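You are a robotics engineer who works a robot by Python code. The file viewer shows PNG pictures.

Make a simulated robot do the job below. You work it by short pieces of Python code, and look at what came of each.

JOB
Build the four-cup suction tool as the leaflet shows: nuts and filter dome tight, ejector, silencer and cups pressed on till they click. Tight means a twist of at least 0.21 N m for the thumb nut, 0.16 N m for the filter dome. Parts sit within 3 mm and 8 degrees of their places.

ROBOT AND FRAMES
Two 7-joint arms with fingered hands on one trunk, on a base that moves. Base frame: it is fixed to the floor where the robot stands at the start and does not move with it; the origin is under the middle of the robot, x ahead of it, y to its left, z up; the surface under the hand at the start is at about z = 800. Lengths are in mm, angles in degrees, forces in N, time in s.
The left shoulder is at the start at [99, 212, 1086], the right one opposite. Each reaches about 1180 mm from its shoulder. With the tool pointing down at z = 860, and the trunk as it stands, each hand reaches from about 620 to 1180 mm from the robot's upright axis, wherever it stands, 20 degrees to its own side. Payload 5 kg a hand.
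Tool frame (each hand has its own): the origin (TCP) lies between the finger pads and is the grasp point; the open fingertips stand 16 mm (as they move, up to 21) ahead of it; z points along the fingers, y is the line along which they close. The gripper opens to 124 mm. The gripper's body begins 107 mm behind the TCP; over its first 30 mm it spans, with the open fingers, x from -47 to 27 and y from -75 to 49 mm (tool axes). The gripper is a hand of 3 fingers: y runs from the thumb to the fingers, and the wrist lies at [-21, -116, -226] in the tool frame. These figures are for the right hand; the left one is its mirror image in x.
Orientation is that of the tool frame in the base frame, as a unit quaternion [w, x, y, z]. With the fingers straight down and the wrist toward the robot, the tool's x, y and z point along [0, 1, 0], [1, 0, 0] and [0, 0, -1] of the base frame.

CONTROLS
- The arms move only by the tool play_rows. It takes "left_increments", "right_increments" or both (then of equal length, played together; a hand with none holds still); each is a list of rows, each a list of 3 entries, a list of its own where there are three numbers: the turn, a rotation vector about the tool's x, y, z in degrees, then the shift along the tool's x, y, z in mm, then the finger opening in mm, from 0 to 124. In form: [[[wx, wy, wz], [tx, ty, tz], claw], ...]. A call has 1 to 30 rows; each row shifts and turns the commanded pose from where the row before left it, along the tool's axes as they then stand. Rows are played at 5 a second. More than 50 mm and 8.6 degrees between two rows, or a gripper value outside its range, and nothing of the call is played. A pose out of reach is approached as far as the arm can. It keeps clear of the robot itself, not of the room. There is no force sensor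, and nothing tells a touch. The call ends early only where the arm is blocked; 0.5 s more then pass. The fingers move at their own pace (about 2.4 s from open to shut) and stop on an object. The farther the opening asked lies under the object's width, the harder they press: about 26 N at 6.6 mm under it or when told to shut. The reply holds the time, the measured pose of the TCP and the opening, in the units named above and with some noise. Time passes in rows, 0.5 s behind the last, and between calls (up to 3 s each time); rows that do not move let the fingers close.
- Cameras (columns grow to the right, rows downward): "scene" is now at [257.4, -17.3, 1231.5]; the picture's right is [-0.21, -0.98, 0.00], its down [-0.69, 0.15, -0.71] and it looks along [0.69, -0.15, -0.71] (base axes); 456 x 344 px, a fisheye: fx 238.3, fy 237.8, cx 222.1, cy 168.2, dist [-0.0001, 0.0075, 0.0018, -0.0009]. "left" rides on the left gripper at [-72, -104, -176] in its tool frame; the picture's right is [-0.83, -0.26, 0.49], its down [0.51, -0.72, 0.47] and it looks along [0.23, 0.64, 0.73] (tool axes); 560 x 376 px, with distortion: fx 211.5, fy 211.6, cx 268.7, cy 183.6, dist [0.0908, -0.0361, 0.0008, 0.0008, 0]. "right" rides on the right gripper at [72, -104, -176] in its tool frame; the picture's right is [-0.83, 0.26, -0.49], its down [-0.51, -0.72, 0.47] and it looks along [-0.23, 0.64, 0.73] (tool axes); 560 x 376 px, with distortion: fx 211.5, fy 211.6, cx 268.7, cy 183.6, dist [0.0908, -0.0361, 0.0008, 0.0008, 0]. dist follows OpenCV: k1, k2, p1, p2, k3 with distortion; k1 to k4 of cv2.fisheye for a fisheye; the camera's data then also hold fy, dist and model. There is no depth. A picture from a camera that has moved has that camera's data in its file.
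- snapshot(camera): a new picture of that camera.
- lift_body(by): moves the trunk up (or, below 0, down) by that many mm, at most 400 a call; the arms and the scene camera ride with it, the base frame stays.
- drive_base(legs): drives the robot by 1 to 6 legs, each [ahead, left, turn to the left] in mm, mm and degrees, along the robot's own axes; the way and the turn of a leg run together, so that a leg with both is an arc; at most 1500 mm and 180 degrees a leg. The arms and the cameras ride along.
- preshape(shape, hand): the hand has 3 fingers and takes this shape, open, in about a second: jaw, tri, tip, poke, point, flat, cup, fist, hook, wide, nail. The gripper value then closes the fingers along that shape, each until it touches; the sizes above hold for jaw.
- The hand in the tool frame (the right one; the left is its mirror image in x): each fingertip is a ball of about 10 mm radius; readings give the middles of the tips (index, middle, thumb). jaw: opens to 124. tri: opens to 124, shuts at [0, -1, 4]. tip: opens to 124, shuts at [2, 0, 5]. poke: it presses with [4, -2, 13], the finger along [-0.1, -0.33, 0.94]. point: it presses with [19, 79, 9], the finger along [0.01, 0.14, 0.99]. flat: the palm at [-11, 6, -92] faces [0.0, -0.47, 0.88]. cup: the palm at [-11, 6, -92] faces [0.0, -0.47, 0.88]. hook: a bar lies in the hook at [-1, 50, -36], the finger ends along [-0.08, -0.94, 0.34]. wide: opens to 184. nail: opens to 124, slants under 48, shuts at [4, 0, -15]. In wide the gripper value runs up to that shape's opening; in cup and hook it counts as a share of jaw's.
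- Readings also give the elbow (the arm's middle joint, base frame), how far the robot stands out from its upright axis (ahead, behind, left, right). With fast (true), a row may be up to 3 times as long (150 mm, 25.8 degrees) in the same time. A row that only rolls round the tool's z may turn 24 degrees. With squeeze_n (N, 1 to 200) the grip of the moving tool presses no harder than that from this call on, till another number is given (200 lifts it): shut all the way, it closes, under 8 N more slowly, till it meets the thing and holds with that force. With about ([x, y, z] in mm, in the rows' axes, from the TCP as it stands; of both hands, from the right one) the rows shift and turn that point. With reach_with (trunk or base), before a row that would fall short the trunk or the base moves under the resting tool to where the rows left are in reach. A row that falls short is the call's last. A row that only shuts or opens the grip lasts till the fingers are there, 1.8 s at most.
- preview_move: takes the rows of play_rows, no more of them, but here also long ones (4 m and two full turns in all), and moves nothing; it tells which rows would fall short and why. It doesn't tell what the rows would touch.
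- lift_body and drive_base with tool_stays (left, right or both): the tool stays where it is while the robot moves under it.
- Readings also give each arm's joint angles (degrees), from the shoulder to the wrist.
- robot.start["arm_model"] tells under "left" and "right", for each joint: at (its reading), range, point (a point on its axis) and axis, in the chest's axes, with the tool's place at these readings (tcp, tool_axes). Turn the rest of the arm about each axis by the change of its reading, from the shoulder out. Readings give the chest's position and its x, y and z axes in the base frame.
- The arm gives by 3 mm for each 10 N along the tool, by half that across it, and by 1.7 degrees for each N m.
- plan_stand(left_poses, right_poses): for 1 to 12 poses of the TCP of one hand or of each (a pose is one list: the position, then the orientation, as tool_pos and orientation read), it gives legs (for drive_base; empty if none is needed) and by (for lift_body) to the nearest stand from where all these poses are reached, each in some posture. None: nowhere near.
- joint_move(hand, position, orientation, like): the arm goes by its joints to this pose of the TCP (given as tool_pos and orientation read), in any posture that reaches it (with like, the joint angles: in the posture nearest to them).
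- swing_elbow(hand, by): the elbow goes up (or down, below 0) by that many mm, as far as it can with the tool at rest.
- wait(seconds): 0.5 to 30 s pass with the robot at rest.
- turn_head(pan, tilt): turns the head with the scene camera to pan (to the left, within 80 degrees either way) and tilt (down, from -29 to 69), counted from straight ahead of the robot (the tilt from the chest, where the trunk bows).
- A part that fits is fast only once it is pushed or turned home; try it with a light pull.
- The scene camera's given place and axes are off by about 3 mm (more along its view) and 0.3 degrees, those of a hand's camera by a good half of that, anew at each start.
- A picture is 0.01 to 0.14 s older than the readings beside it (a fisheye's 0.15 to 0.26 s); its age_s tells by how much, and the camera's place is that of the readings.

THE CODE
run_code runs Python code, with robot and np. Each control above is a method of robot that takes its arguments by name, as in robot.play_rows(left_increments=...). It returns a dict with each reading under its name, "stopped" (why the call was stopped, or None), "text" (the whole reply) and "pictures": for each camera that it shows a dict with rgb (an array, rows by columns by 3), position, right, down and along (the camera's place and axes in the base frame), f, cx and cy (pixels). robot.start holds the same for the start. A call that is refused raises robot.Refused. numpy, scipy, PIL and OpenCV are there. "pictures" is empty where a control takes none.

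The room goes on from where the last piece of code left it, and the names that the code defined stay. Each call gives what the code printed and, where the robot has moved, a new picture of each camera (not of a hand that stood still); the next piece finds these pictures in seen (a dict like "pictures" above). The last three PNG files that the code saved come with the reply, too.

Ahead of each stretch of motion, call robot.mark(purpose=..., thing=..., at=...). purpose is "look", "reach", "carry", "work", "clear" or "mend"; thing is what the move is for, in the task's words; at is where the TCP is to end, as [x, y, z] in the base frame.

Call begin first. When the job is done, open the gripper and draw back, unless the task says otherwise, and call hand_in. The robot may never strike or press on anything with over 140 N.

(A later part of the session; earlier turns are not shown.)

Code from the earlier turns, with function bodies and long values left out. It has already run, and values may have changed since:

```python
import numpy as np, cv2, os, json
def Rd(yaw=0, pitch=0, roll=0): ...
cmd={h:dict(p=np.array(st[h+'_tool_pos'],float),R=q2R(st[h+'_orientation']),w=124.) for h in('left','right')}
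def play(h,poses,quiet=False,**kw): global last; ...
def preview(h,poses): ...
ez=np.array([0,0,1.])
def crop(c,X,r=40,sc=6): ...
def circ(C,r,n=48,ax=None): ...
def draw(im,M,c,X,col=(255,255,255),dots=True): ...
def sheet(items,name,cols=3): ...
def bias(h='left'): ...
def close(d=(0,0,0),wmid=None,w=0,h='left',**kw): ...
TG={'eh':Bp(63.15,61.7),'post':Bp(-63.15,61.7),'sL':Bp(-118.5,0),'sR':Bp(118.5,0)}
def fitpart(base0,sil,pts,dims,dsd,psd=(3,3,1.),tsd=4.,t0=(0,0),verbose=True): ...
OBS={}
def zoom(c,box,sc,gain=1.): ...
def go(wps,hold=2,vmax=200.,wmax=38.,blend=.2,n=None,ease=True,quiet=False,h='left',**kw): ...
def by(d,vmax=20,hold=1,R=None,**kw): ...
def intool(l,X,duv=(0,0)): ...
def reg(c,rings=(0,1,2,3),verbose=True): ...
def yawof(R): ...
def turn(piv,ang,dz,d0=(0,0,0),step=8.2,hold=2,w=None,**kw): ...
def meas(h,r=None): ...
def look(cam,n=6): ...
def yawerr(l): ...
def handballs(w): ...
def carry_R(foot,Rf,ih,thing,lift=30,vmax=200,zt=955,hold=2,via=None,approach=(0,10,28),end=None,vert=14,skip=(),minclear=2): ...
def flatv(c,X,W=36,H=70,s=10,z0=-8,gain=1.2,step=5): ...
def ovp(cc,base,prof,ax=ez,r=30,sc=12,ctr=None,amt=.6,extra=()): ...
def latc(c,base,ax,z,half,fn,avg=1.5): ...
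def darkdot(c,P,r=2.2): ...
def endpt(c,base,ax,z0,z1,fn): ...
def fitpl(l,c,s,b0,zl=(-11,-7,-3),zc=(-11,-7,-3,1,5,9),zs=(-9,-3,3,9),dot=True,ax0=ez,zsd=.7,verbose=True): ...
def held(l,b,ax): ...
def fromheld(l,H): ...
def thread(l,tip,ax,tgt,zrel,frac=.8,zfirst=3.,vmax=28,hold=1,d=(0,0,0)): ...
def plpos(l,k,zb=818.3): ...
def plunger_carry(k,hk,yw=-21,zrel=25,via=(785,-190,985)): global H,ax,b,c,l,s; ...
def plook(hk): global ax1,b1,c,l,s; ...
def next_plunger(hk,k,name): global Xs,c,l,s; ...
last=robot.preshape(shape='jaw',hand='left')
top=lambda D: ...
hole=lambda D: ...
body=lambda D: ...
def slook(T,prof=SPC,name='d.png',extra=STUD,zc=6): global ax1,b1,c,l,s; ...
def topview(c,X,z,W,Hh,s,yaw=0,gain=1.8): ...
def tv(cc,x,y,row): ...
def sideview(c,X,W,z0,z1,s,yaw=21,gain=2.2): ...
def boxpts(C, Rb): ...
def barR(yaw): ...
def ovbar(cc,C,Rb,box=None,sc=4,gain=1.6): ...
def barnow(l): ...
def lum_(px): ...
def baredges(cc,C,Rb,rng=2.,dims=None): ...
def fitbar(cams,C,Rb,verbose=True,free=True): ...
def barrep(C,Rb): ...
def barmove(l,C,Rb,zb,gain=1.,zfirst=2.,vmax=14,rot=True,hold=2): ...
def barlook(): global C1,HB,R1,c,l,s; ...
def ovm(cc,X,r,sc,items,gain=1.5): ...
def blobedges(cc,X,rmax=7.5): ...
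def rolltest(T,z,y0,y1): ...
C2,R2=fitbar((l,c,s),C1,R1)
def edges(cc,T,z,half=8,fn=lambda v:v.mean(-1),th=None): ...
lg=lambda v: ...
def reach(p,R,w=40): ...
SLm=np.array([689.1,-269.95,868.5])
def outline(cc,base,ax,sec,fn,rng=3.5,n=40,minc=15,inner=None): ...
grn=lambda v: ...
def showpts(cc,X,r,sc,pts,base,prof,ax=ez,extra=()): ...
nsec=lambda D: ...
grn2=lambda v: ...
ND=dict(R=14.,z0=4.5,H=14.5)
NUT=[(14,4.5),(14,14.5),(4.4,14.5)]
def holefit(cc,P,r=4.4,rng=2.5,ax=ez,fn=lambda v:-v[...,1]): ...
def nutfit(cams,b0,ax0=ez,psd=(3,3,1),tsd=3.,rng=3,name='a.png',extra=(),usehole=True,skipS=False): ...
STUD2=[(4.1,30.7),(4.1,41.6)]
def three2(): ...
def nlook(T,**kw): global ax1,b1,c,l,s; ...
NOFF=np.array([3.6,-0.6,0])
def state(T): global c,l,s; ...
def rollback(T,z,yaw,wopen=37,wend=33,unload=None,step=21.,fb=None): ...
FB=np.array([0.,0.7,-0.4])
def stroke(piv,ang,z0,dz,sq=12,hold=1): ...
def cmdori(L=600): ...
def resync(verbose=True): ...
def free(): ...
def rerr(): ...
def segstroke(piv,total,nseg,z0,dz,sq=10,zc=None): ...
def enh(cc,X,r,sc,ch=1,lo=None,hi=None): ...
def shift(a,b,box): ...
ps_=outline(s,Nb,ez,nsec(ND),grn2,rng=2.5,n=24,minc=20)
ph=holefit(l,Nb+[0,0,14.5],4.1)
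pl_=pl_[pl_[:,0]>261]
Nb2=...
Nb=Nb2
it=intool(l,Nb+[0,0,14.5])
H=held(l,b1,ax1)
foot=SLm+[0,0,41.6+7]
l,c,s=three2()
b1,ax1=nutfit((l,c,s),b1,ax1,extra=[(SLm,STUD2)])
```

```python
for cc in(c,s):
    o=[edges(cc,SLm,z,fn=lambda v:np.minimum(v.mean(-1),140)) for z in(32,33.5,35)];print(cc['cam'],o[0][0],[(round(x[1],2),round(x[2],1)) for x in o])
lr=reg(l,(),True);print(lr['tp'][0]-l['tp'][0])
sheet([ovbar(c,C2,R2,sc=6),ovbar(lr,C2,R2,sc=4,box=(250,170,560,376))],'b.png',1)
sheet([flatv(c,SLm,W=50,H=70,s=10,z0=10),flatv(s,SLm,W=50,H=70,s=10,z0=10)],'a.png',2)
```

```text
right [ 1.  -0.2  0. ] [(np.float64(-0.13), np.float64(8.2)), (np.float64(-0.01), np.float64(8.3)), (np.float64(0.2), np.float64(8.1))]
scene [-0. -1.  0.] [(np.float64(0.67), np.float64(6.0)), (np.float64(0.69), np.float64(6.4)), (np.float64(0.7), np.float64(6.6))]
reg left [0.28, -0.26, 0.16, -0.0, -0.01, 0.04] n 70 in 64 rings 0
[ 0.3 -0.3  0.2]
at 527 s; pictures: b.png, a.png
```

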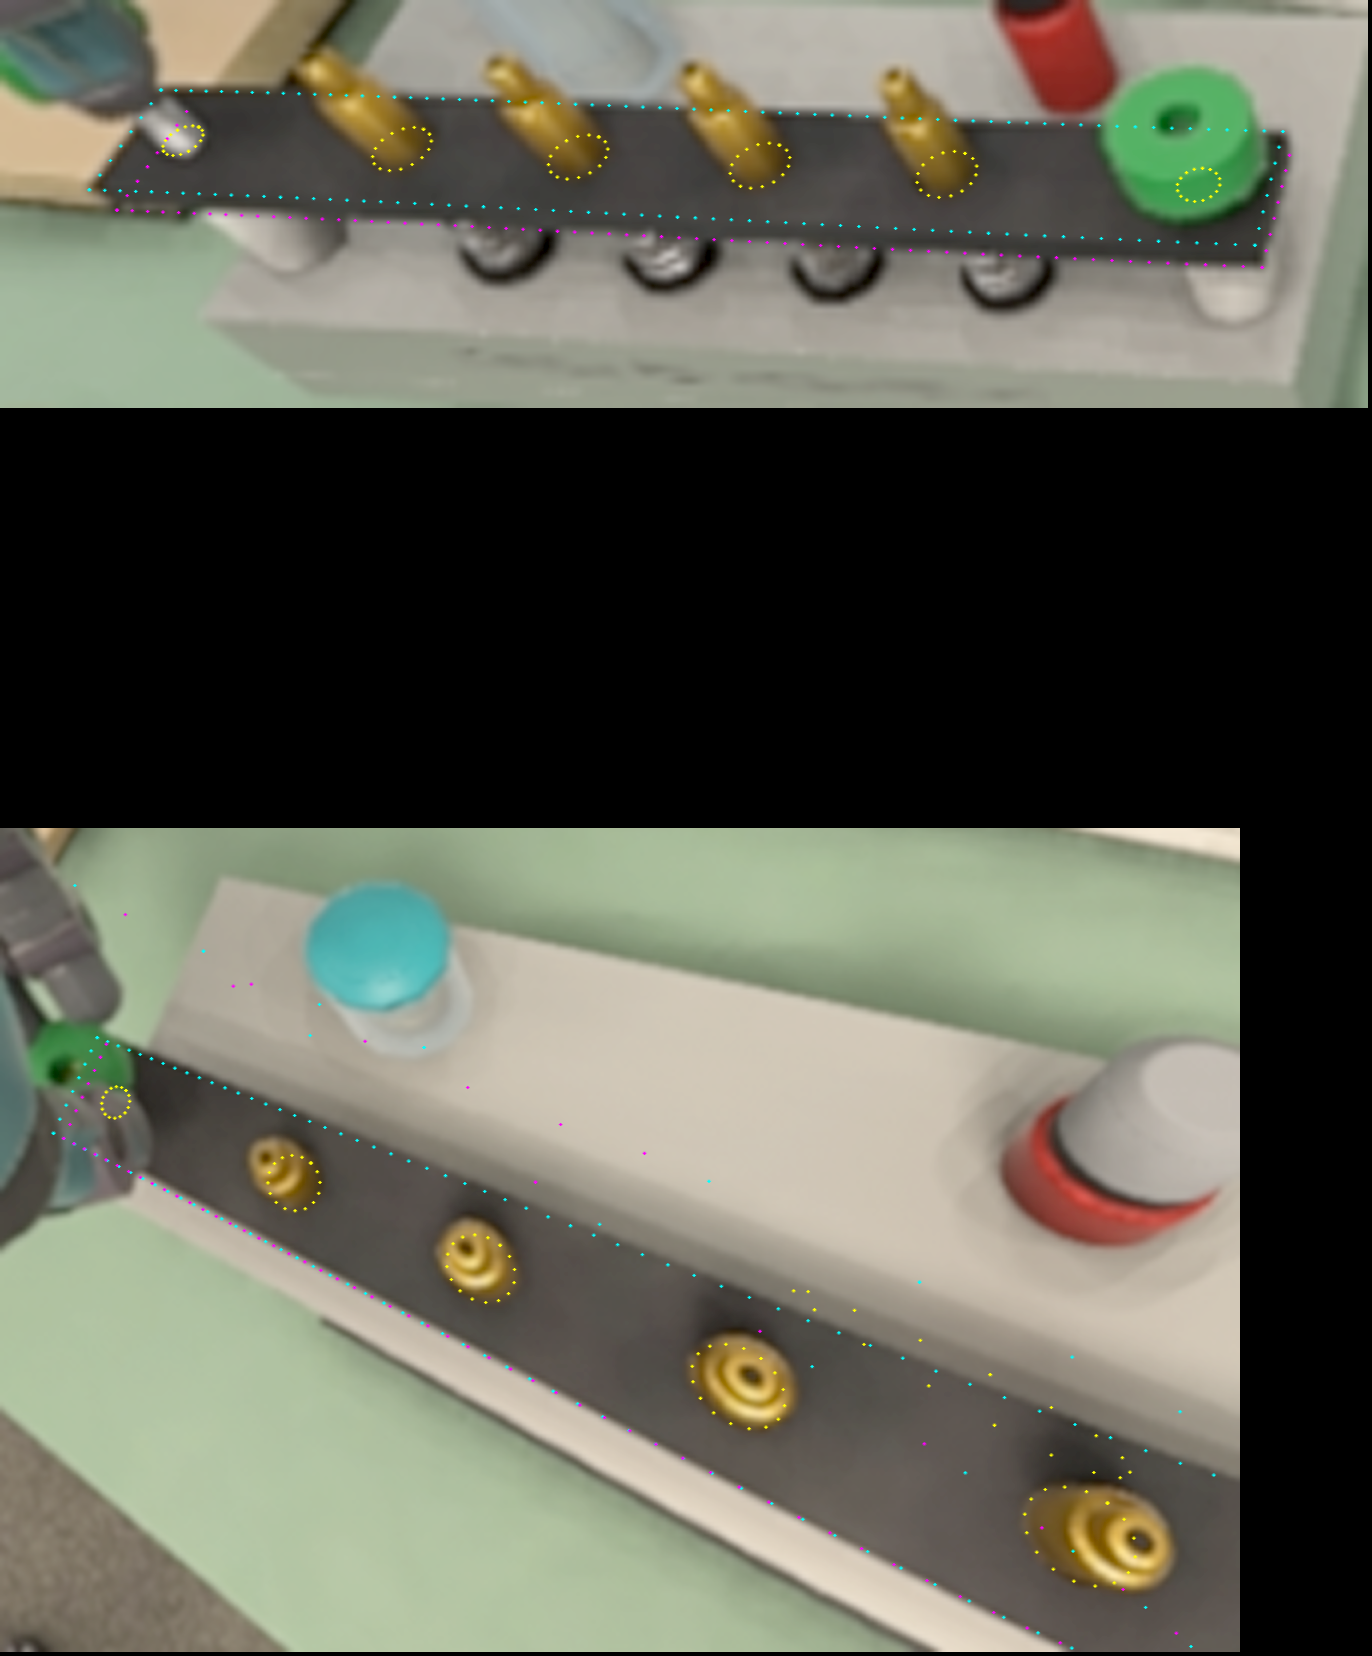

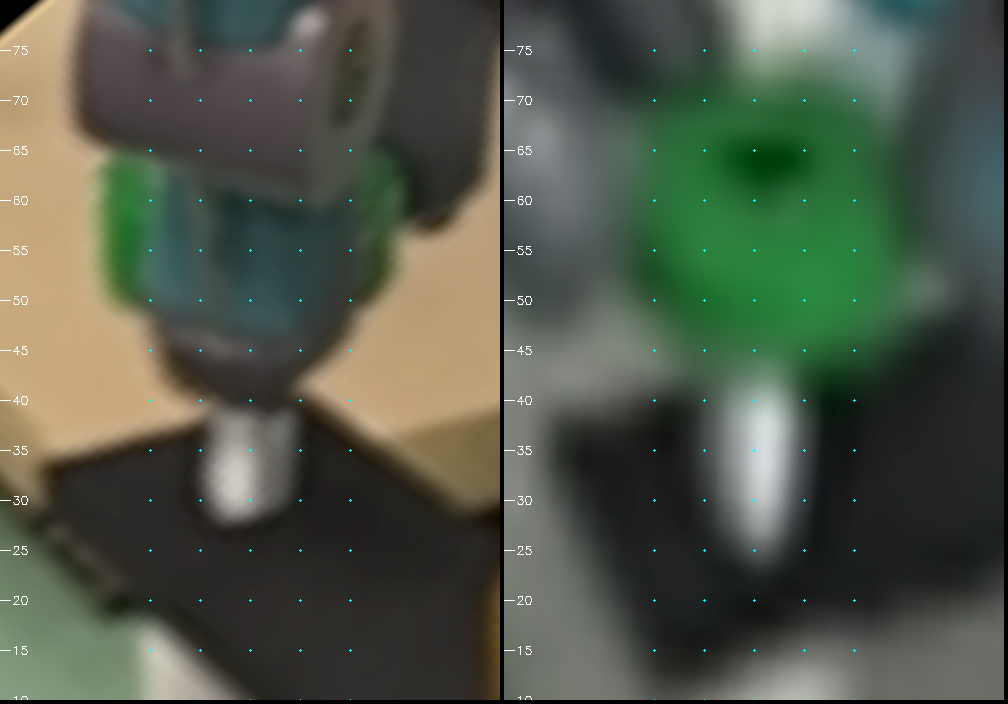

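```python
Ltips=lr
H=held(l,b1,ax1)
go([(cmd['left']['p']+[0.35,1.0,-3],None,None,10),(cmd['left']['p']+[0.35,1.0,-6.6],None,None,14)],blend=.04,hold=1)
def nlook(T,rg=True):
    global l,c,s,b1,ax1
    l,c,s=three2()
    if rg:
        lr=reg(l,(),False);d=lr['tp'][0]-l['tp'][0]
        if np.linalg.norm(d)<2.5: l=lr
        print('reg shift',d)
    b1,ax1=fromheld(l,H);print('rigid',np.round(b1-T,2).tolist(),'tilt',np.degrees(ax1[:2]),'yawerr',yawerr(l),last['left_width'],last['left_fingertips'])
    sheet([ovp(l,b1,NUT,ax1,r=27,sc=11,extra=[(T,STUD2)]),flatv(c,T,W=50,H=60,s=10,z0=15),flatv(s,T,W=50,H=60,s=10,z0=15)],'a.png',3)
nlook(SLm)
```

```text
t=528.6 rows 6 pos [ 696.  -271.3  931.3] read-cmd [ 1.3 -0.5  1.3] rot [-0.22, 0.04, 0.1] w 19.4 None J [149, 12, -110, 99, 92, -104, 148]
tcp [695.32, -271.51, 931.14] tcp-cmd [ 0.6 -0.7  1.1]
reg shift [0.3 0.  0.7]
rigid [1.94, -0.27, 43.77] tilt [ 0.9 -0.6] yawerr 0.08 19.4 [[-8.5, 16.3, 5.1], [14.1, 18.7, 5.3], [0.3, -21.3, 3.2]]
at 529 s; pictures: scene, left, a.png
```

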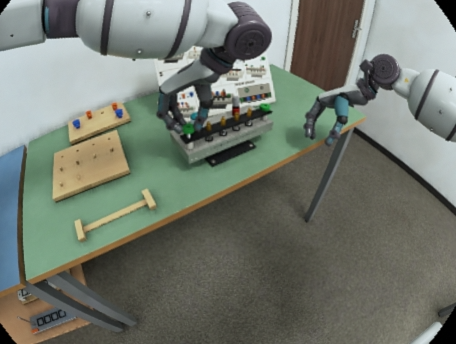

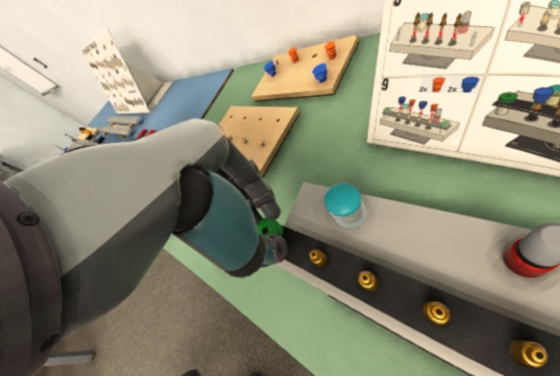

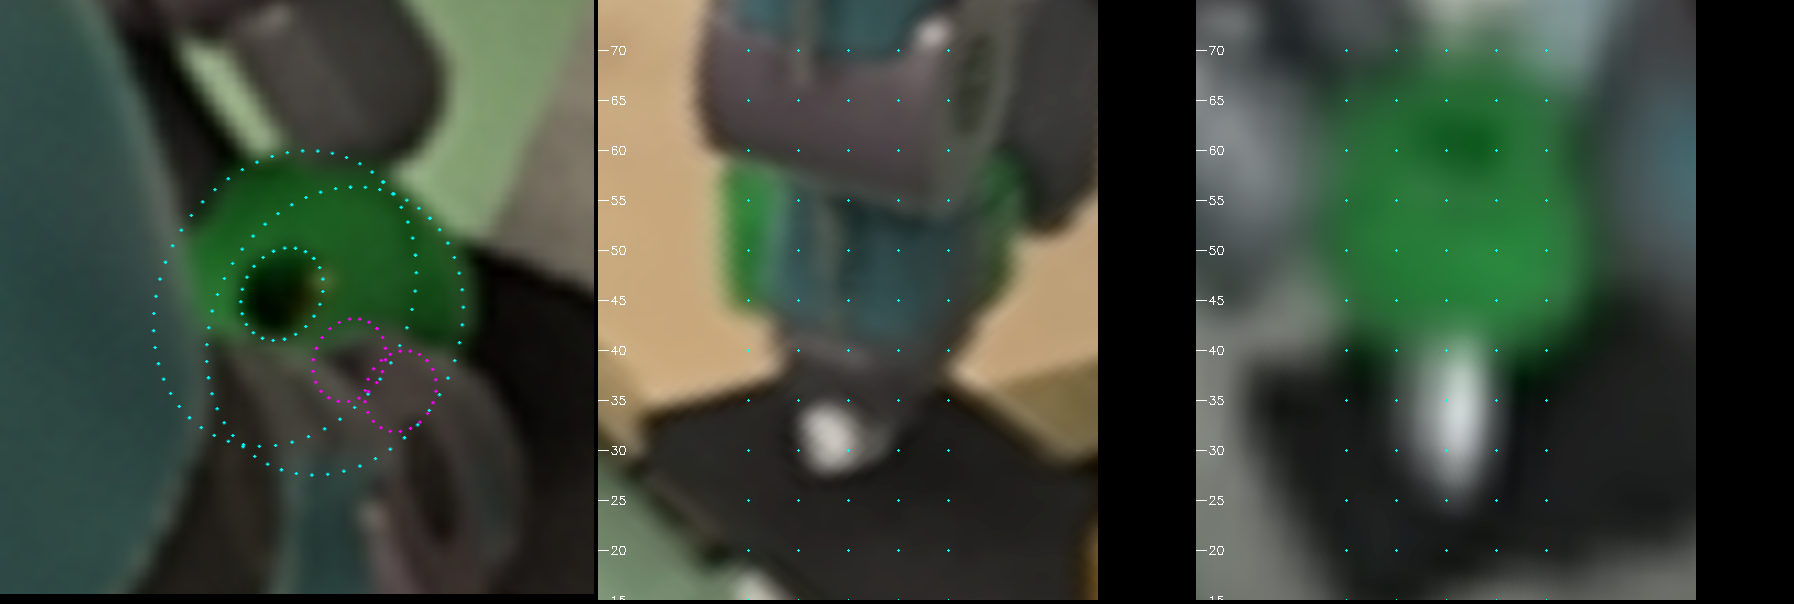

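```python
go([(cmd['left']['p']+[-1.4,0.4,-1.0],None,None,8),(cmd['left']['p']+[-1.4,0.4,-4.2],None,None,10)],blend=.04,hold=1)
nlook(SLm)
```

```text
t=530.0 rows 6 pos [ 693.2 -270.3  927. ] read-cmd [-0.1  0.1  1.2] rot [-0.22, 0.04, 0.1] w 19.6 None J [149, 12, -110, 99, 92, -104, 148]
tcp [692.93, -270.67, 926.4] tcp-cmd [-0.4 -0.3  0.6]
reg shift [ 0.  -0.4  0.8]
rigid [-0.74, 0.13, 39.18] tilt [ 0.8 -0.6] yawerr 0.09 19.6 [[-8.5, 16.3, 5.1], [14.1, 18.7, 5.3], [0.3, -21.3, 3.2]]
at 530 s; pictures: scene, left, a.png
```

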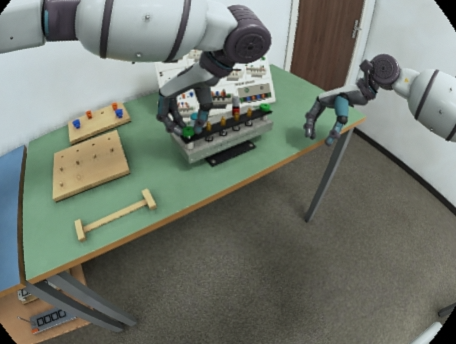

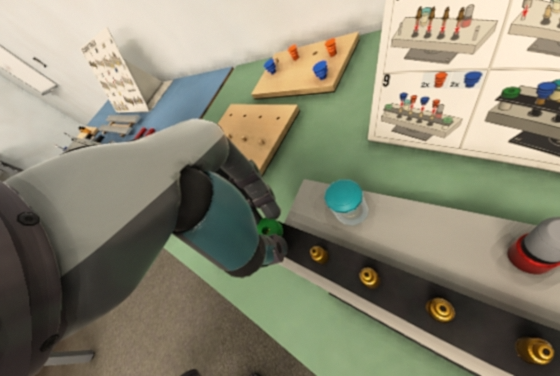

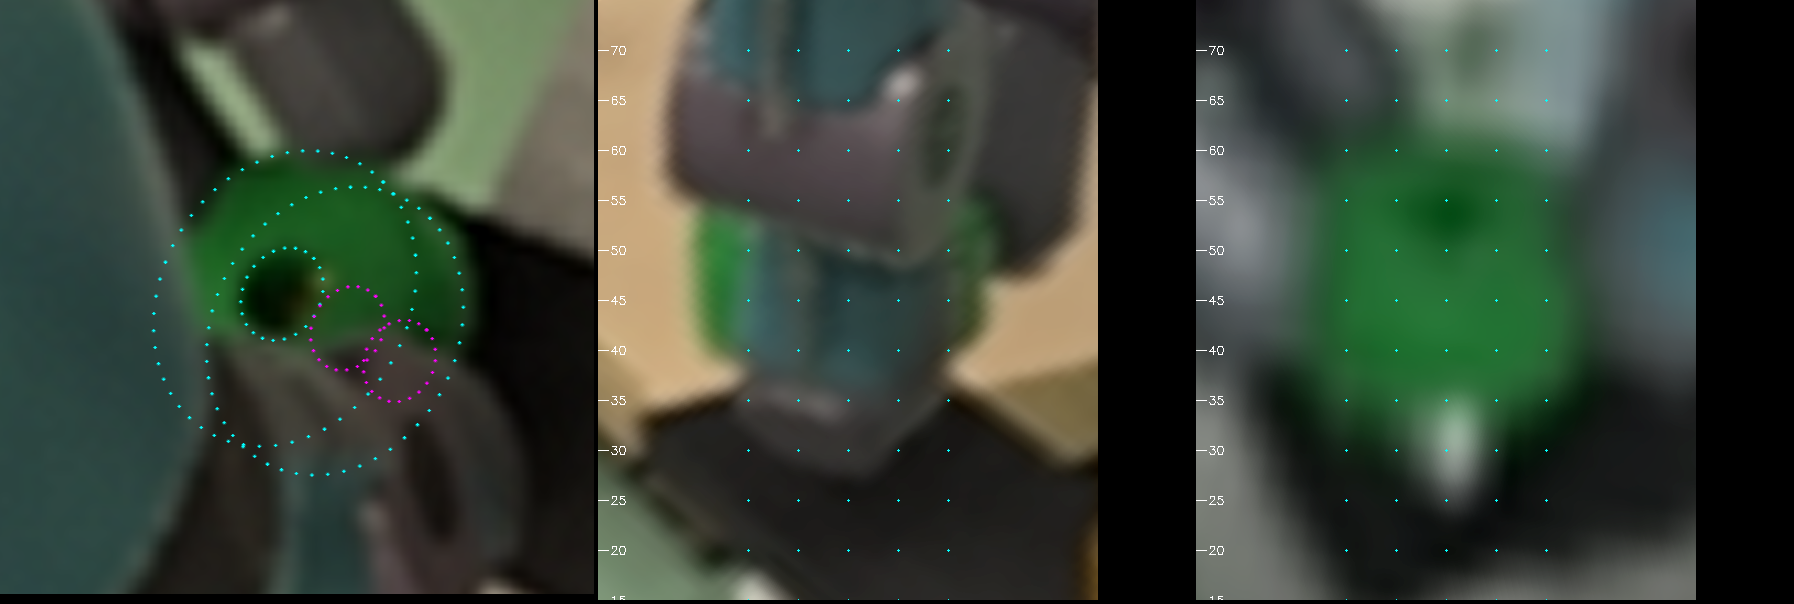

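```python
by((0.2,0,-5.0),vmax=10,hold=1)
nlook(SLm)
```

```text
t=531.3 rows 6 pos [ 694.1 -272.1  923.4] read-cmd [ 0.6 -1.7  2.6] rot [-0.25, -0.07, 0.1] w 19.0 None J [149, 12, -110, 99, 91, -104, 148]
tcp [692.67, -271.65, 923.8] tcp-cmd [-0.9 -1.3  3. ]
reg shift [0.8 0.6 0.5]
rigid [-0.17, 0.17, 36.28] tilt [ 0.8 -0.6] yawerr 0.08 19.0 [[-8.5, 16.3, 5.1], [14.9, 18.3, 4.5], [-1.0, -22.3, 3.9]]
at 531 s; pictures: scene, a.png
```

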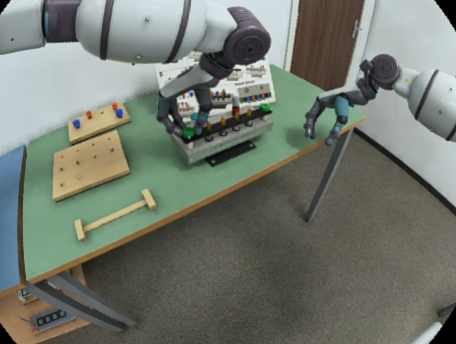

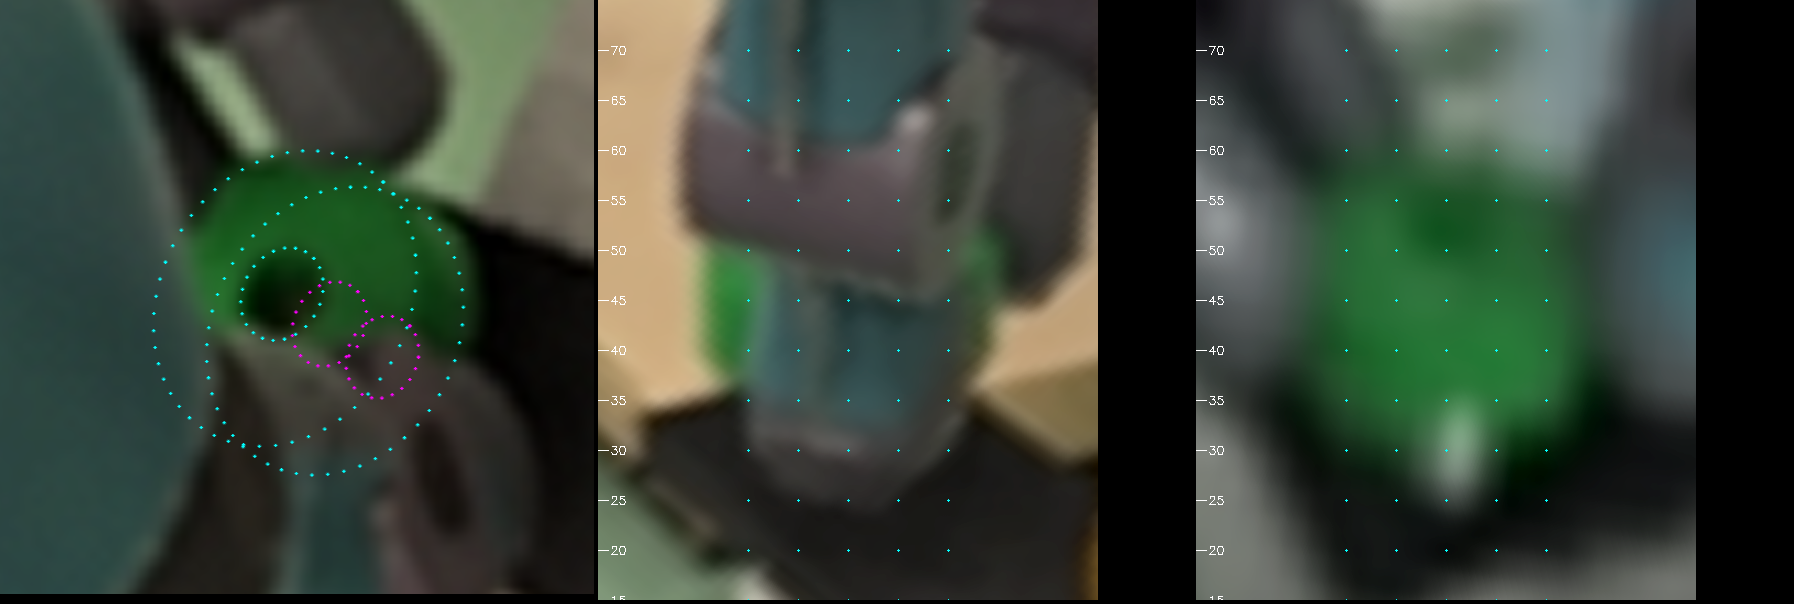

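```python
robot.mark(purpose='work',thing='green thumb nut',at=[689,-270,918])
PLv=cmd['left']['p']+cmd['left']['R']@np.array([4.6,-0.5,0]);print(PLv-SLm)
PLv=SLm+(PLv-SLm)*[.7,.7,0]
turn(PLv,-112,-0.1,hold=0)
state(SLm)
def ovhand(cc,X,r,sc,w):
    im,M=crop(cc,X,r,sc);im=np.clip(255*(im/255.)**(1/1.4),0,255).astype(np.uint8).copy();p,R=l['tp']
    for b in handballs(w)[::2]:
        P=p+R@b[:3];d=P-cc['position'];d/=np.linalg.norm(d);draw(im,M,cc,circ(P,b[3],30,d),(0,255,255))
    return im
X1=TG['h1']+[0,0,53]
sheet([ovhand(c,X1,45,7,19),ovhand(s,X1,35,9,19),zoom(l,(200,120,360,280),4,1.3)],'a.png',3)
```

```text
[-0.   0.8 52.3]
t=534.8 yaw -44.0 pos [ 686.6 -274.5  921.6] read-cmd [ 0.1 -1.4  0.9] rot [-0.04, 0.11, 0.26] w 18.1 [[-8.5, 16.3, 5.1], [15.0, 19.2, 3.7], [0.2, -21.2, 3.8]] None J [148, 35, -110, 114, 80, -47, 41]
tcp [686.21, -273.42, 922.38] tcp-cmd [-0.3 -0.3  1.7]
stud in tool [ 4.6 -0.2 53.9] yawerr 0.23 18.1 [[-8.5, 16.3, 5.1], [15.0, 19.2, 3.7], [0.2, -21.2, 3.8]]
at 535 s; pictures: scene, left, a.png
```

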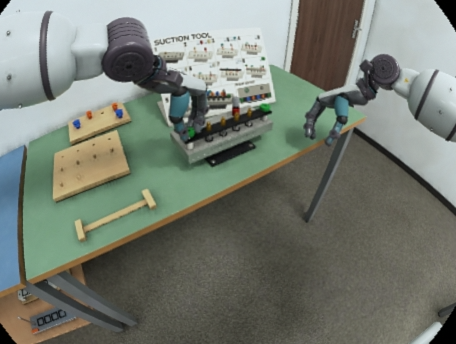

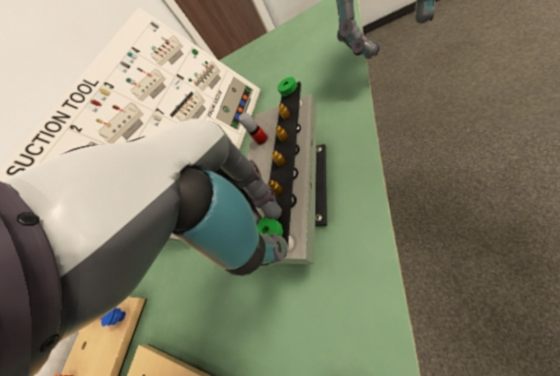

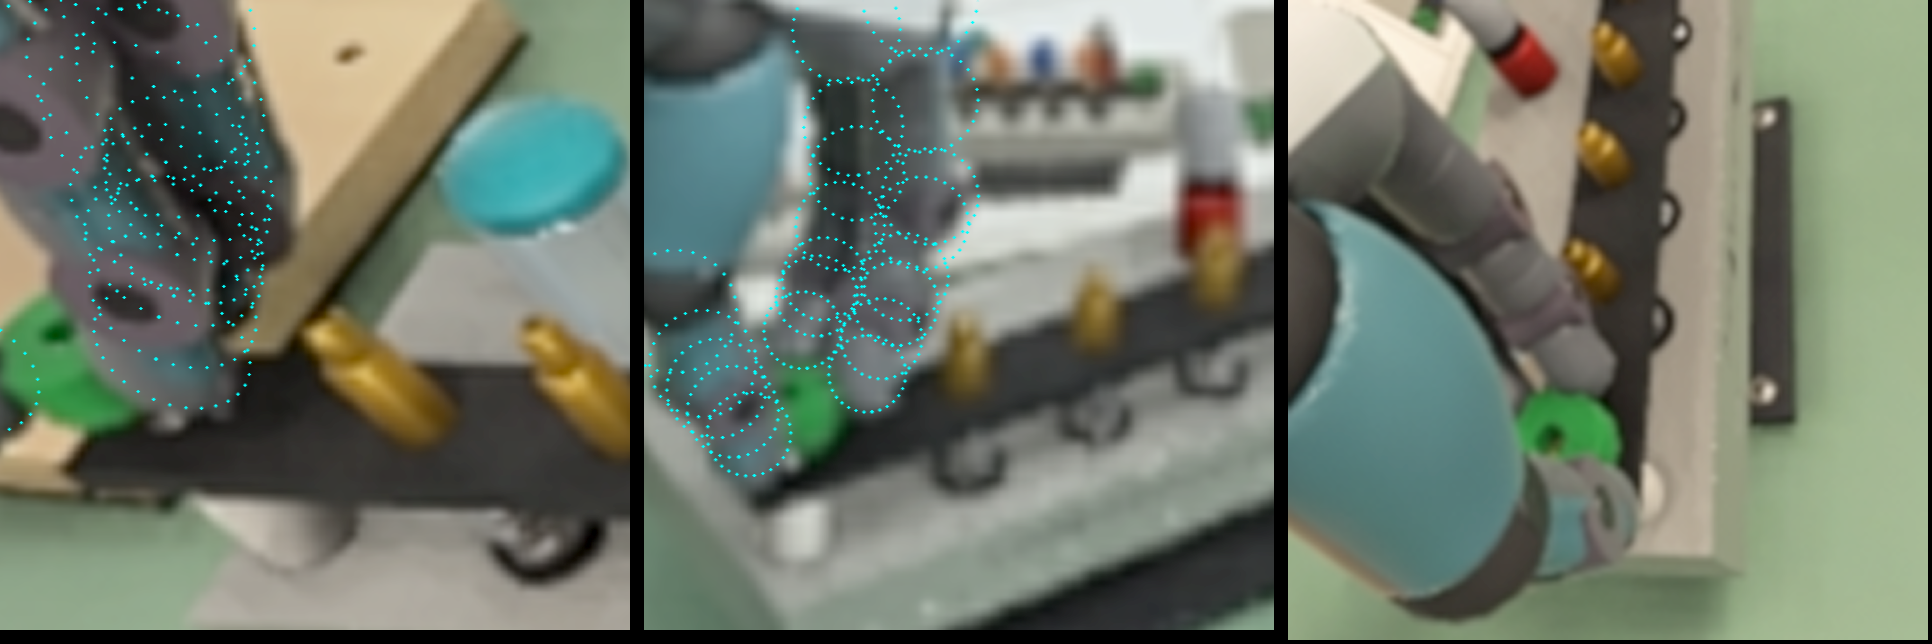

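```python
turn(PLv,-122,-0.2,hold=0)
state(SLm)
nb=SLm+[0,0,35.1];sheet([ovp(l,nb,NUT,r=27,sc=11),ovp(c,nb,NUT,r=30,sc=10),ovp(s,nb,NUT,r=16,sc=19)],'a.png',3)
```

```text
t=538.4 yaw -166.0 pos [ 686.5 -265.4  922. ] read-cmd [-0.8 -0.2  1.5] rot [-0.39, -0.13, 0.06] w 17.7 [[-8.5, 16.3, 5.1], [14.9, 18.8, 4.0], [0.2, -21.2, 3.8]] None J [129, 19, -89, 77, 129, -103, -103]
tcp [686.04, -265.59, 922.62] tcp-cmd [-1.2 -0.4  2.1]
stud in tool [ 4.6 -1.9 54.2] yawerr 0.06 17.7 [[-8.5, 16.3, 5.1], [14.9, 18.8, 4.0], [0.2, -21.2, 3.8]]
at 538 s; pictures: scene, left, a.png
```

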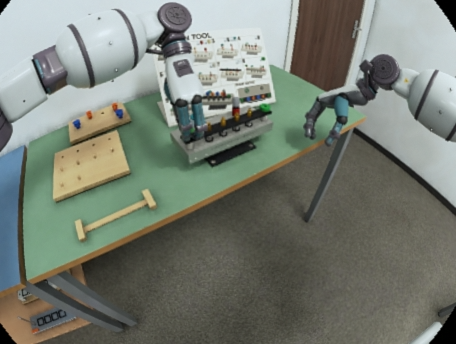

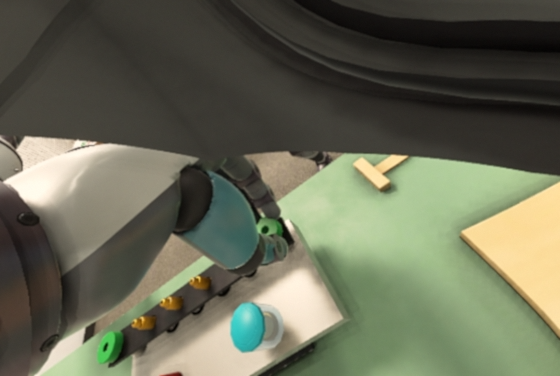

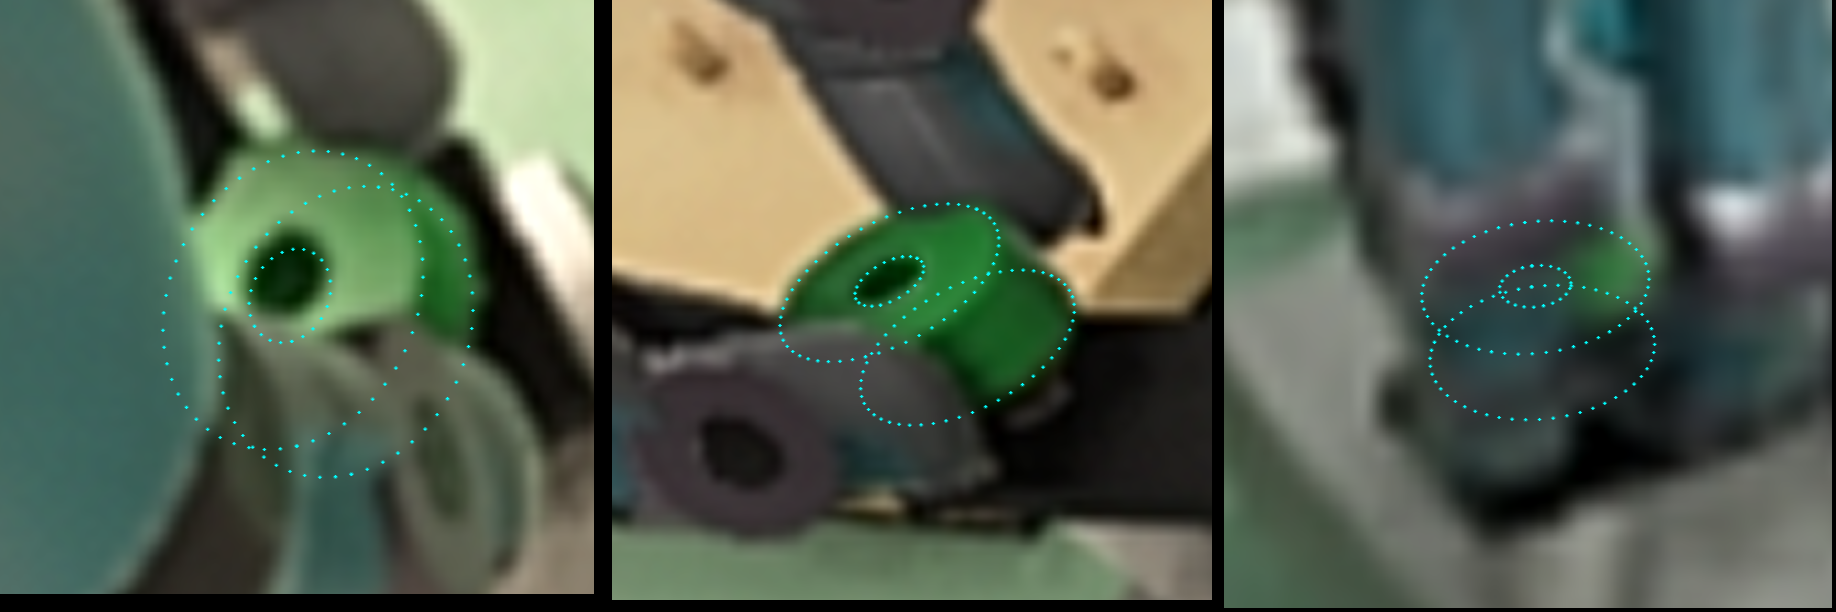

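```python
def rollback(T,z,yaw,wopen=37,wend=33,unload=None,step=21.,fb=None,zroll=None):
    p=cmd['left']['p'];R=cmd['left']['R'];y0=yawof(R)
    if y0>yaw: y0-=360
    fb=FB if fb is None else fb
    p1=np.r_[T[:2],z if zroll is None else zroll]-fb;ang=yaw-y0;n=int(np.ceil(ang/step))+1;wt=np.ones(n);wt[0]=wt[-1]=.5;ts=np.cumsum(wt)/wt.sum()
    R2=Rd(yaw);p2=np.r_[T[:2],z]-R2@NOFF-fb
    u=(l['tp'][0]-p-fb) if unload is None else np.array(unload,float)
    poses=([(p+u,R,cmd['left']['w'])] if np.linalg.norm(u)>1.6 else [])
    u=u if poses else 0*u
    poses+=[(p+u,R,wopen),(p1,Rd(y0),wopen)]+[(p1,Rd(y0+ang*t),wopen) for t in ts]+([(p1*.35+p2*.65,R2,wend)] if zroll else [])+[(p2,R2,wend)]
    t=preview('left',poses);assert 'every row is in reach' in t,t
    r=play('left',poses,quiet=True);resync(False)
    pp,RR=meas('left');print(f"t={r['time']} back, yaw",round(yawof(RR),1),'read-cmd',bias(),r['stopped'],'J',np.round(r['left_joint angles']).astype(int).tolist())
    if 'out of reach' in r['text'] or r['stopped']: print(r['text']);raise RuntimeError('short')
    return r
FB=np.array([-0.3,-0.5,0.5]);PLv=SLm-FB*[1,1,0]
rollback(SLm,919.0,68,wopen=34,wend=33,zroll=930)
state(SLm)
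b1,ax1=nutfit((l,s),SLm+[0,0,35.1],psd=(.5,.5,2),tsd=1,extra=[(SLm,STUD2)]);print(b1-SLm)
```

```text
t=543.5 back, yaw 67.9 read-cmd [-0.1  0.2  0.3] None J [147, 12, -108, 99, 90, -106, 148]
tcp [692.64, -270.68, 919.01] tcp-cmd [-0.7  0.2  0.1]
stud in tool [ 3.5 -0.7 50.5] yawerr -0.22 33.9 [[-8.4, 26.2, 4.1], [15.0, 26.7, 5.1], [0.2, -26.6, 3.7]]
nut base [688.68, -270.22, 904.13] tilt [0.2, -0.2] {'R': 13.9, 'z0': 4.4, 'H': 14.6, 'r': 4.0}
[-0.4 -0.3 35.6]
at 544 s; pictures: scene, left, a.png
```

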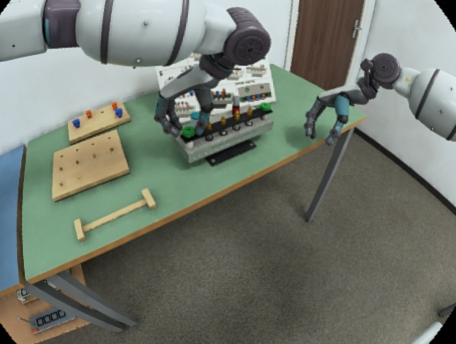

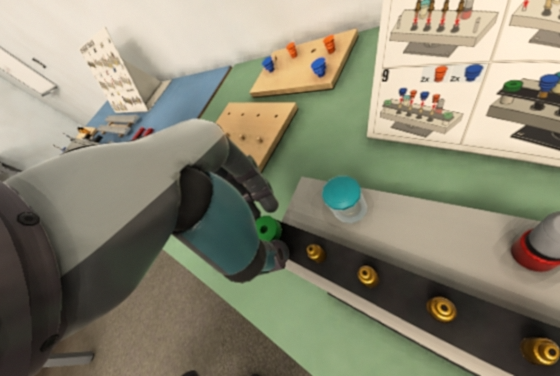

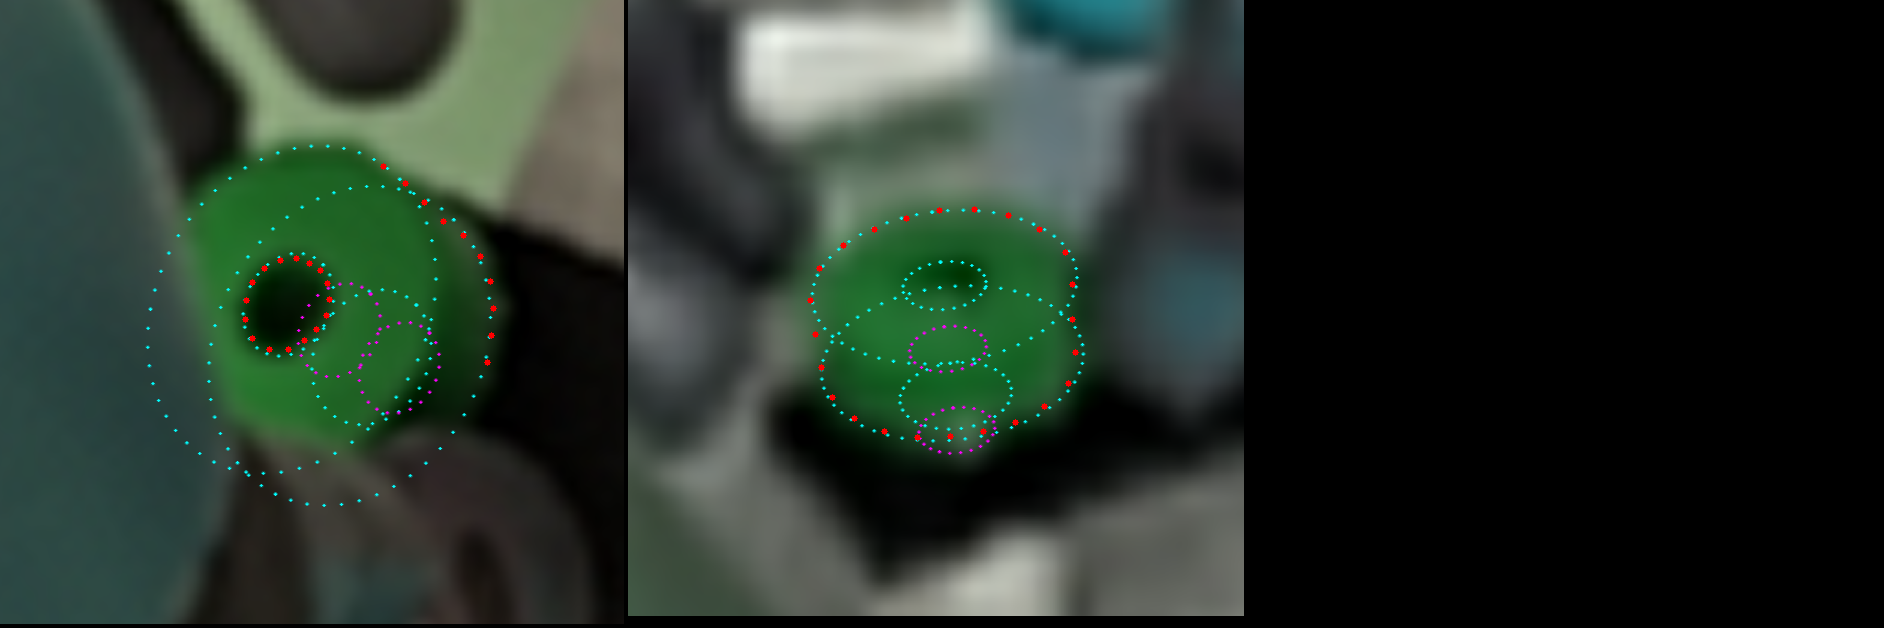

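```python
zn=35.3;TOT=234
for i in range(3):
    stroke(PLv,-232,919.4,-0.8,sq=10,hold=0);TOT+=232
    state(SLm);zn-=.8
    if not free(): break
    rollback(SLm,919.0,68,wopen=34,wend=33,zroll=930);state(SLm)
    b1,ax1=nutfit((l,s),SLm+[0,0,zn],psd=(.5,.5,2),tsd=1,extra=[(SLm,STUD2)]);print(TOT,b1-SLm)
    assert np.linalg.norm((l['tp'][1].T@(SLm-l['tp'][0])-NOFF)[:2])<3
```

```text
t=544.8 closed pos [ 693.4 -270.7  919.4] bias [0.1 0.2 0.5] w 19.7 tips [[-8.8, 15.4, 4.7], [15.1, 20.5, 4.1], [0.8, -22.7, 3.3]] None
t=551.3 yaw -163.9 pos [ 686.7 -264.2  918.9] read-cmd [-1.1  2.   0.3] rot [-0.07, -0.1, -0.23] w 20.2 [[-8.8, 15.4, 4.7], [14.2, 19.1, 4.2], [-0.1, -21.3, 2.9]] None J [129, 19, -88, 78, 128, -102, -101]
tcp [686.63, -264.96, 918.84] tcp-cmd [-1.2  1.2  0.2]
stud in tool [ 5.4 -1.  50.4] yawerr -0.24 20.2 [[-8.8, 15.4, 4.7], [14.2, 19.1, 4.2], [-0.1, -21.3, 2.9]]
t=556.6 back, yaw 68.0 read-cmd [-1.9  1.  -0.7] None J [148, 12, -110, 99, 91, -105, 148]
tcp [691.32, -268.8, 918.73] tcp-cmd [-2.8  1.1 -0.6]
stud in tool [ 1.4 -2.  50.2] yawerr -0.07 32.9 [[-7.3, 26.1, 5.6], [15.7, 26.8, 4.5], [-0.1, -28.4, 4.5]]
nut base [688.6, -269.82, 903.3] tilt [0.2, 0.4] {'R': 13.9, 'z0': 4.3, 'H': 14.6, 'r': 4.0}
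466 [-0.5  0.1 34.8]
t=557.7 closed pos [ 693.4 -267.8  918.3] bias [-0.7  2.1 -1. ] w 20.4 tips [[-8.3, 18.1, 4.6], [14.5, 16.8, 5.4], [0.0, -26.7, 4.4]] None
t=564.1 yaw -164.0 pos [ 688.3 -267.   919.5] read-cmd [ 0.5 -0.8  0.9] rot [-0.31, 0.36, -0.34] w 18.1 [[-7.8, 15.2, 5.4], [16.1, 18.0, 5.0], [0.5, -22.3, 3.3]] None J [129, 19, -89, 77, 129, -102, -102]
tcp [687.19, -267.2, 918.94] tcp-cmd [-0.6 -1.   0.3]
stud in tool [ 3.  -1.5 50.4] yawerr -0.4 18.1 [[-7.8, 15.2, 5.4], [16.1, 18.0, 5.0], [0.5, -22.3, 3.3]]
t=569.3 back, yaw 68.0 read-cmd [-0.4 -0.3 -0.3] None J [150, 12, -111, 99, 92, -103, 148]
tcp [692.47, -269.65, 919.43] tcp-cmd [-0.6  0.1  0.2]
stud in tool [ 3.1 -1.5 50.9] yawerr 0.01 33.4 [[-8.7, 26.0, 5.8], [14.9, 26.0, 4.7], [0.3, -27.8, 4.3]]
nut base [688.73, -269.94, 902.76] tilt [0.2, 0.5] {'R': 13.9, 'z0': 4.3, 'H': 14.6, 'r': 4.0}
698 [-0.4  0.  34.3]
t=570.4 closed pos [ 693.6 -269.2  918.7] bias [ 0.5  0.5 -0.5] w 19.7 tips [[-8.1, 17.1, 6.3], [16.1, 18.9, 4.8], [0.2, -25.9, 5.0]] None
t=577.0 yaw -164.0 pos [ 687.  -266.1  917.9] read-cmd [-0.8  0.1 -0.7] rot [-0.26, 0.04, -0.16] w 19.1 [[-9.1, 17.3, 3.9], [16.1, 18.9, 4.8], [0.8, -21.7, 4.3]] None J [130, 19, -90, 77, 129, -102, -102]
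tcp [687.49, -266.35, 918.14] tcp-cmd [-0.3 -0.2 -0.5]
stud in tool [ 3.7 -0.7 49.7] yawerr -0.14 19.1 [[-9.1, 17.3, 3.9], [16.1, 18.9, 4.8], [0.8, -21.7, 4.3]]
t=582.1 back, yaw 67.9 read-cmd [1.  0.  0.3] None J [148, 12, -109, 99, 91, -105, 148]
tcp [692.99, -270.12, 919.17] tcp-cmd [-0.5 -0.2  0.4]
stud in tool [ 3.7 -1.2 50.7] yawerr -0.07 33.5 [[-8.8, 26.4, 4.4], [15.7, 25.6, 4.7], [-0.6, -27.4, 3.5]]
nut base [689.33, -270.09, 901.39] tilt [0.8, 0.0] {'R': 13.9, 'z0': 4.4, 'H': 14.5, 'r': 4.0}
930 [ 0.2 -0.1 32.9]
at 582 s; pictures: scene, a.png
```

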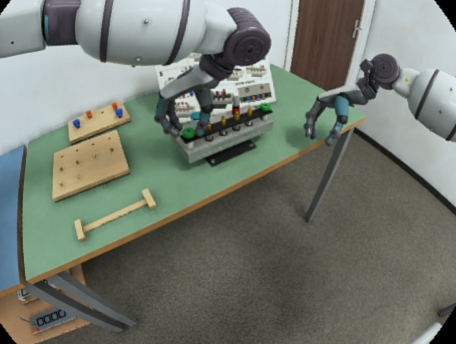

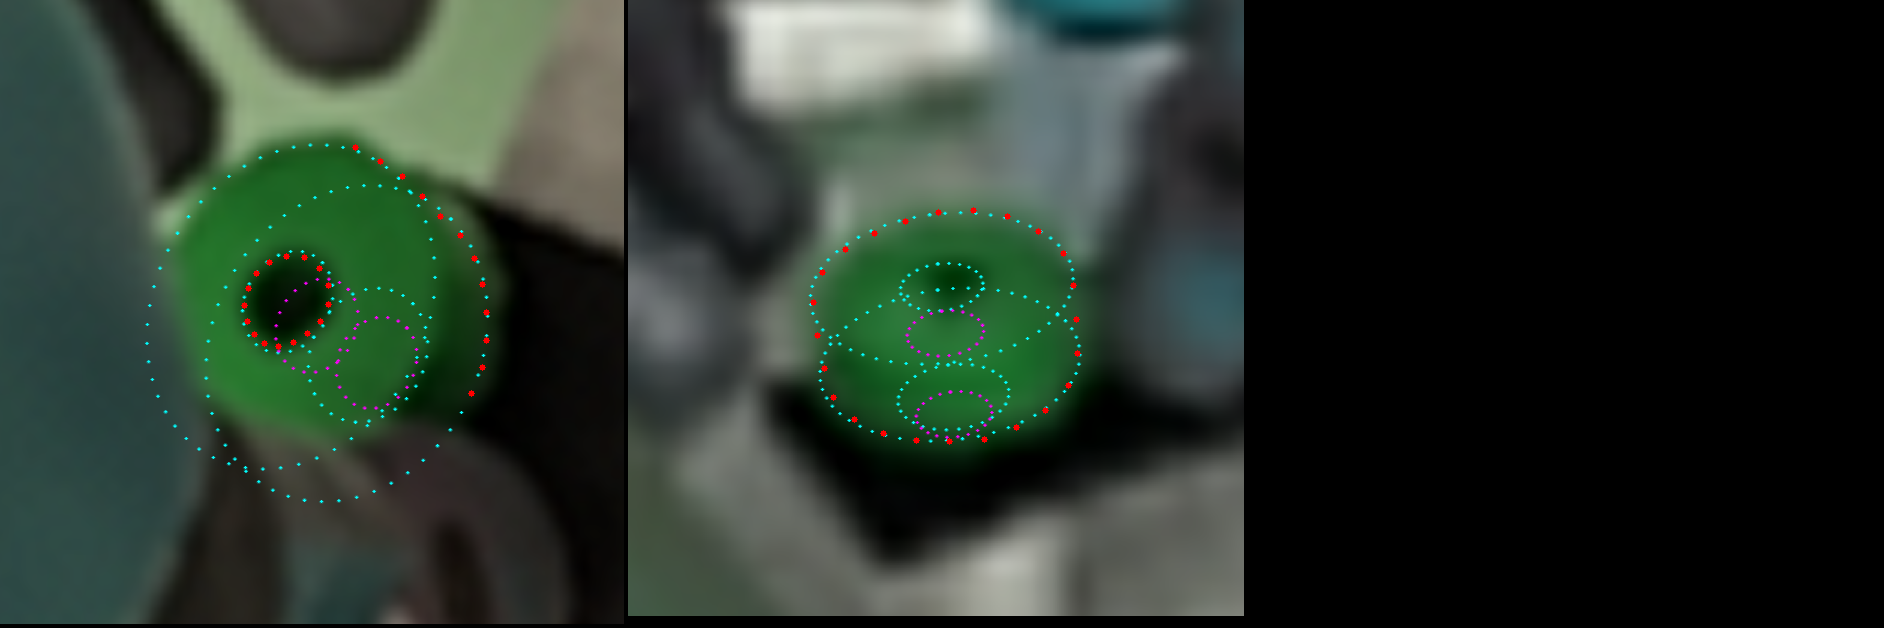

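```python
zn=32.8
for z0,zr in((918.8,918.3),(918.3,917.8)):
    stroke(PLv,-232,z0,-0.7,sq=10,hold=0);TOT+=232
    state(SLm);zn-=.8
    if not free() or yawerr(l)>.45: print('LOAD');break
    rollback(SLm,zr,68,wopen=34,wend=33,zroll=930);state(SLm)
    b1,ax1=nutfit((l,s),SLm+[0,0,zn],psd=(.5,.5,2),tsd=1,extra=[(SLm,STUD2)]);print(TOT,b1-SLm)
    assert np.linalg.norm((l['tp'][1].T@(SLm-l['tp'][0])-NOFF)[:2])<3
```

```text
t=583.6 closed pos [ 694.5 -270.   919. ] bias [ 1.  -0.1  0.2] w 18.9 tips [[-9.2, 16.9, 5.0], [16.3, 17.2, 4.3], [0.3, -24.2, 4.1]] None
t=590.0 yaw -164.0 pos [ 688.3 -266.6  919.1] read-cmd [ 0.5 -0.4  1. ] rot [-0.27, -0.13, -0.03] w 18.1 [[-9.2, 16.9, 5.0], [15.9, 18.0, 4.6], [0.4, -22.0, 3.3]] None J [129, 19, -88, 77, 128, -102, -101]
tcp [687.87, -267.06, 919.79] tcp-cmd [ 0.  -0.9  1.7]
stud in tool [ 2.8 -0.4 51.3] yawerr -0.02 18.1 [[-9.2, 16.9, 5.0], [15.9, 18.0, 4.6], [0.4, -22.0, 3.3]]
t=595.0 back, yaw 68.0 read-cmd [ 0.4  1.  -1.3] None J [149, 12, -111, 99, 91, -104, 148]
tcp [693.01, -268.88, 917.96] tcp-cmd [-0.8  1.5 -0.8]
stud in tool [ 3.1 -2.6 49.5] yawerr -0.02 34.2 [[-8.4, 27.6, 4.7], [14.6, 26.1, 5.2], [0.4, -27.0, 3.4]]
nut base [688.73, -270.05, 900.71] tilt [0.1, 0.1] {'R': 13.9, 'z0': 4.3, 'H': 14.6, 'r': 4.1}
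1162 [-0.4 -0.1 32.2]
t=596.4 closed pos [ 694.1 -269.4  917.7] bias [ 0.3  1.  -1. ] w 20.6 tips [[-8.8, 14.4, 5.9], [15.4, 16.9, 4.5], [0.0, -26.4, 3.1]] None
t=602.9 yaw -164.0 pos [ 687.1 -267.3  917.7] read-cmd [-0.7 -1.1  0.1] rot [-0.3, 0.1, 0.06] w 19.5 [[-8.8, 14.4, 5.9], [16.0, 16.6, 4.8], [0.0, -22.3, 2.7]] None J [129, 19, -89, 78, 129, -102, -102]
tcp [686.39, -267.52, 918.07] tcp-cmd [-1.4 -1.4  0.5]
stud in tool [ 2.9 -2.2 49.6] yawerr -0.05 19.5 [[-8.8, 14.4, 5.9], [16.0, 16.6, 4.8], [0.0, -22.3, 2.7]]
t=607.7 back, yaw 67.9 read-cmd [-0.2 -0.6  0.4] None J [147, 12, -109, 99, 90, -106, 148]
tcp [692.74, -269.9, 918.44] tcp-cmd [-0.8 -0.3  0.6]
stud in tool [ 3.2 -1.6 49.9] yawerr -0.08 33.2 [[-8.9, 26.0, 6.2], [16.3, 25.7, 5.2], [-0.3, -26.9, 3.1]]
nut base [688.73, -270.29, 899.92] tilt [-0.2, -0.4] {'R': 14.0, 'z0': 4.4, 'H': 14.5, 'r': 4.1}
1394 [-0.4 -0.3 31.4]
at 608 s; pictures: scene, a.png
```

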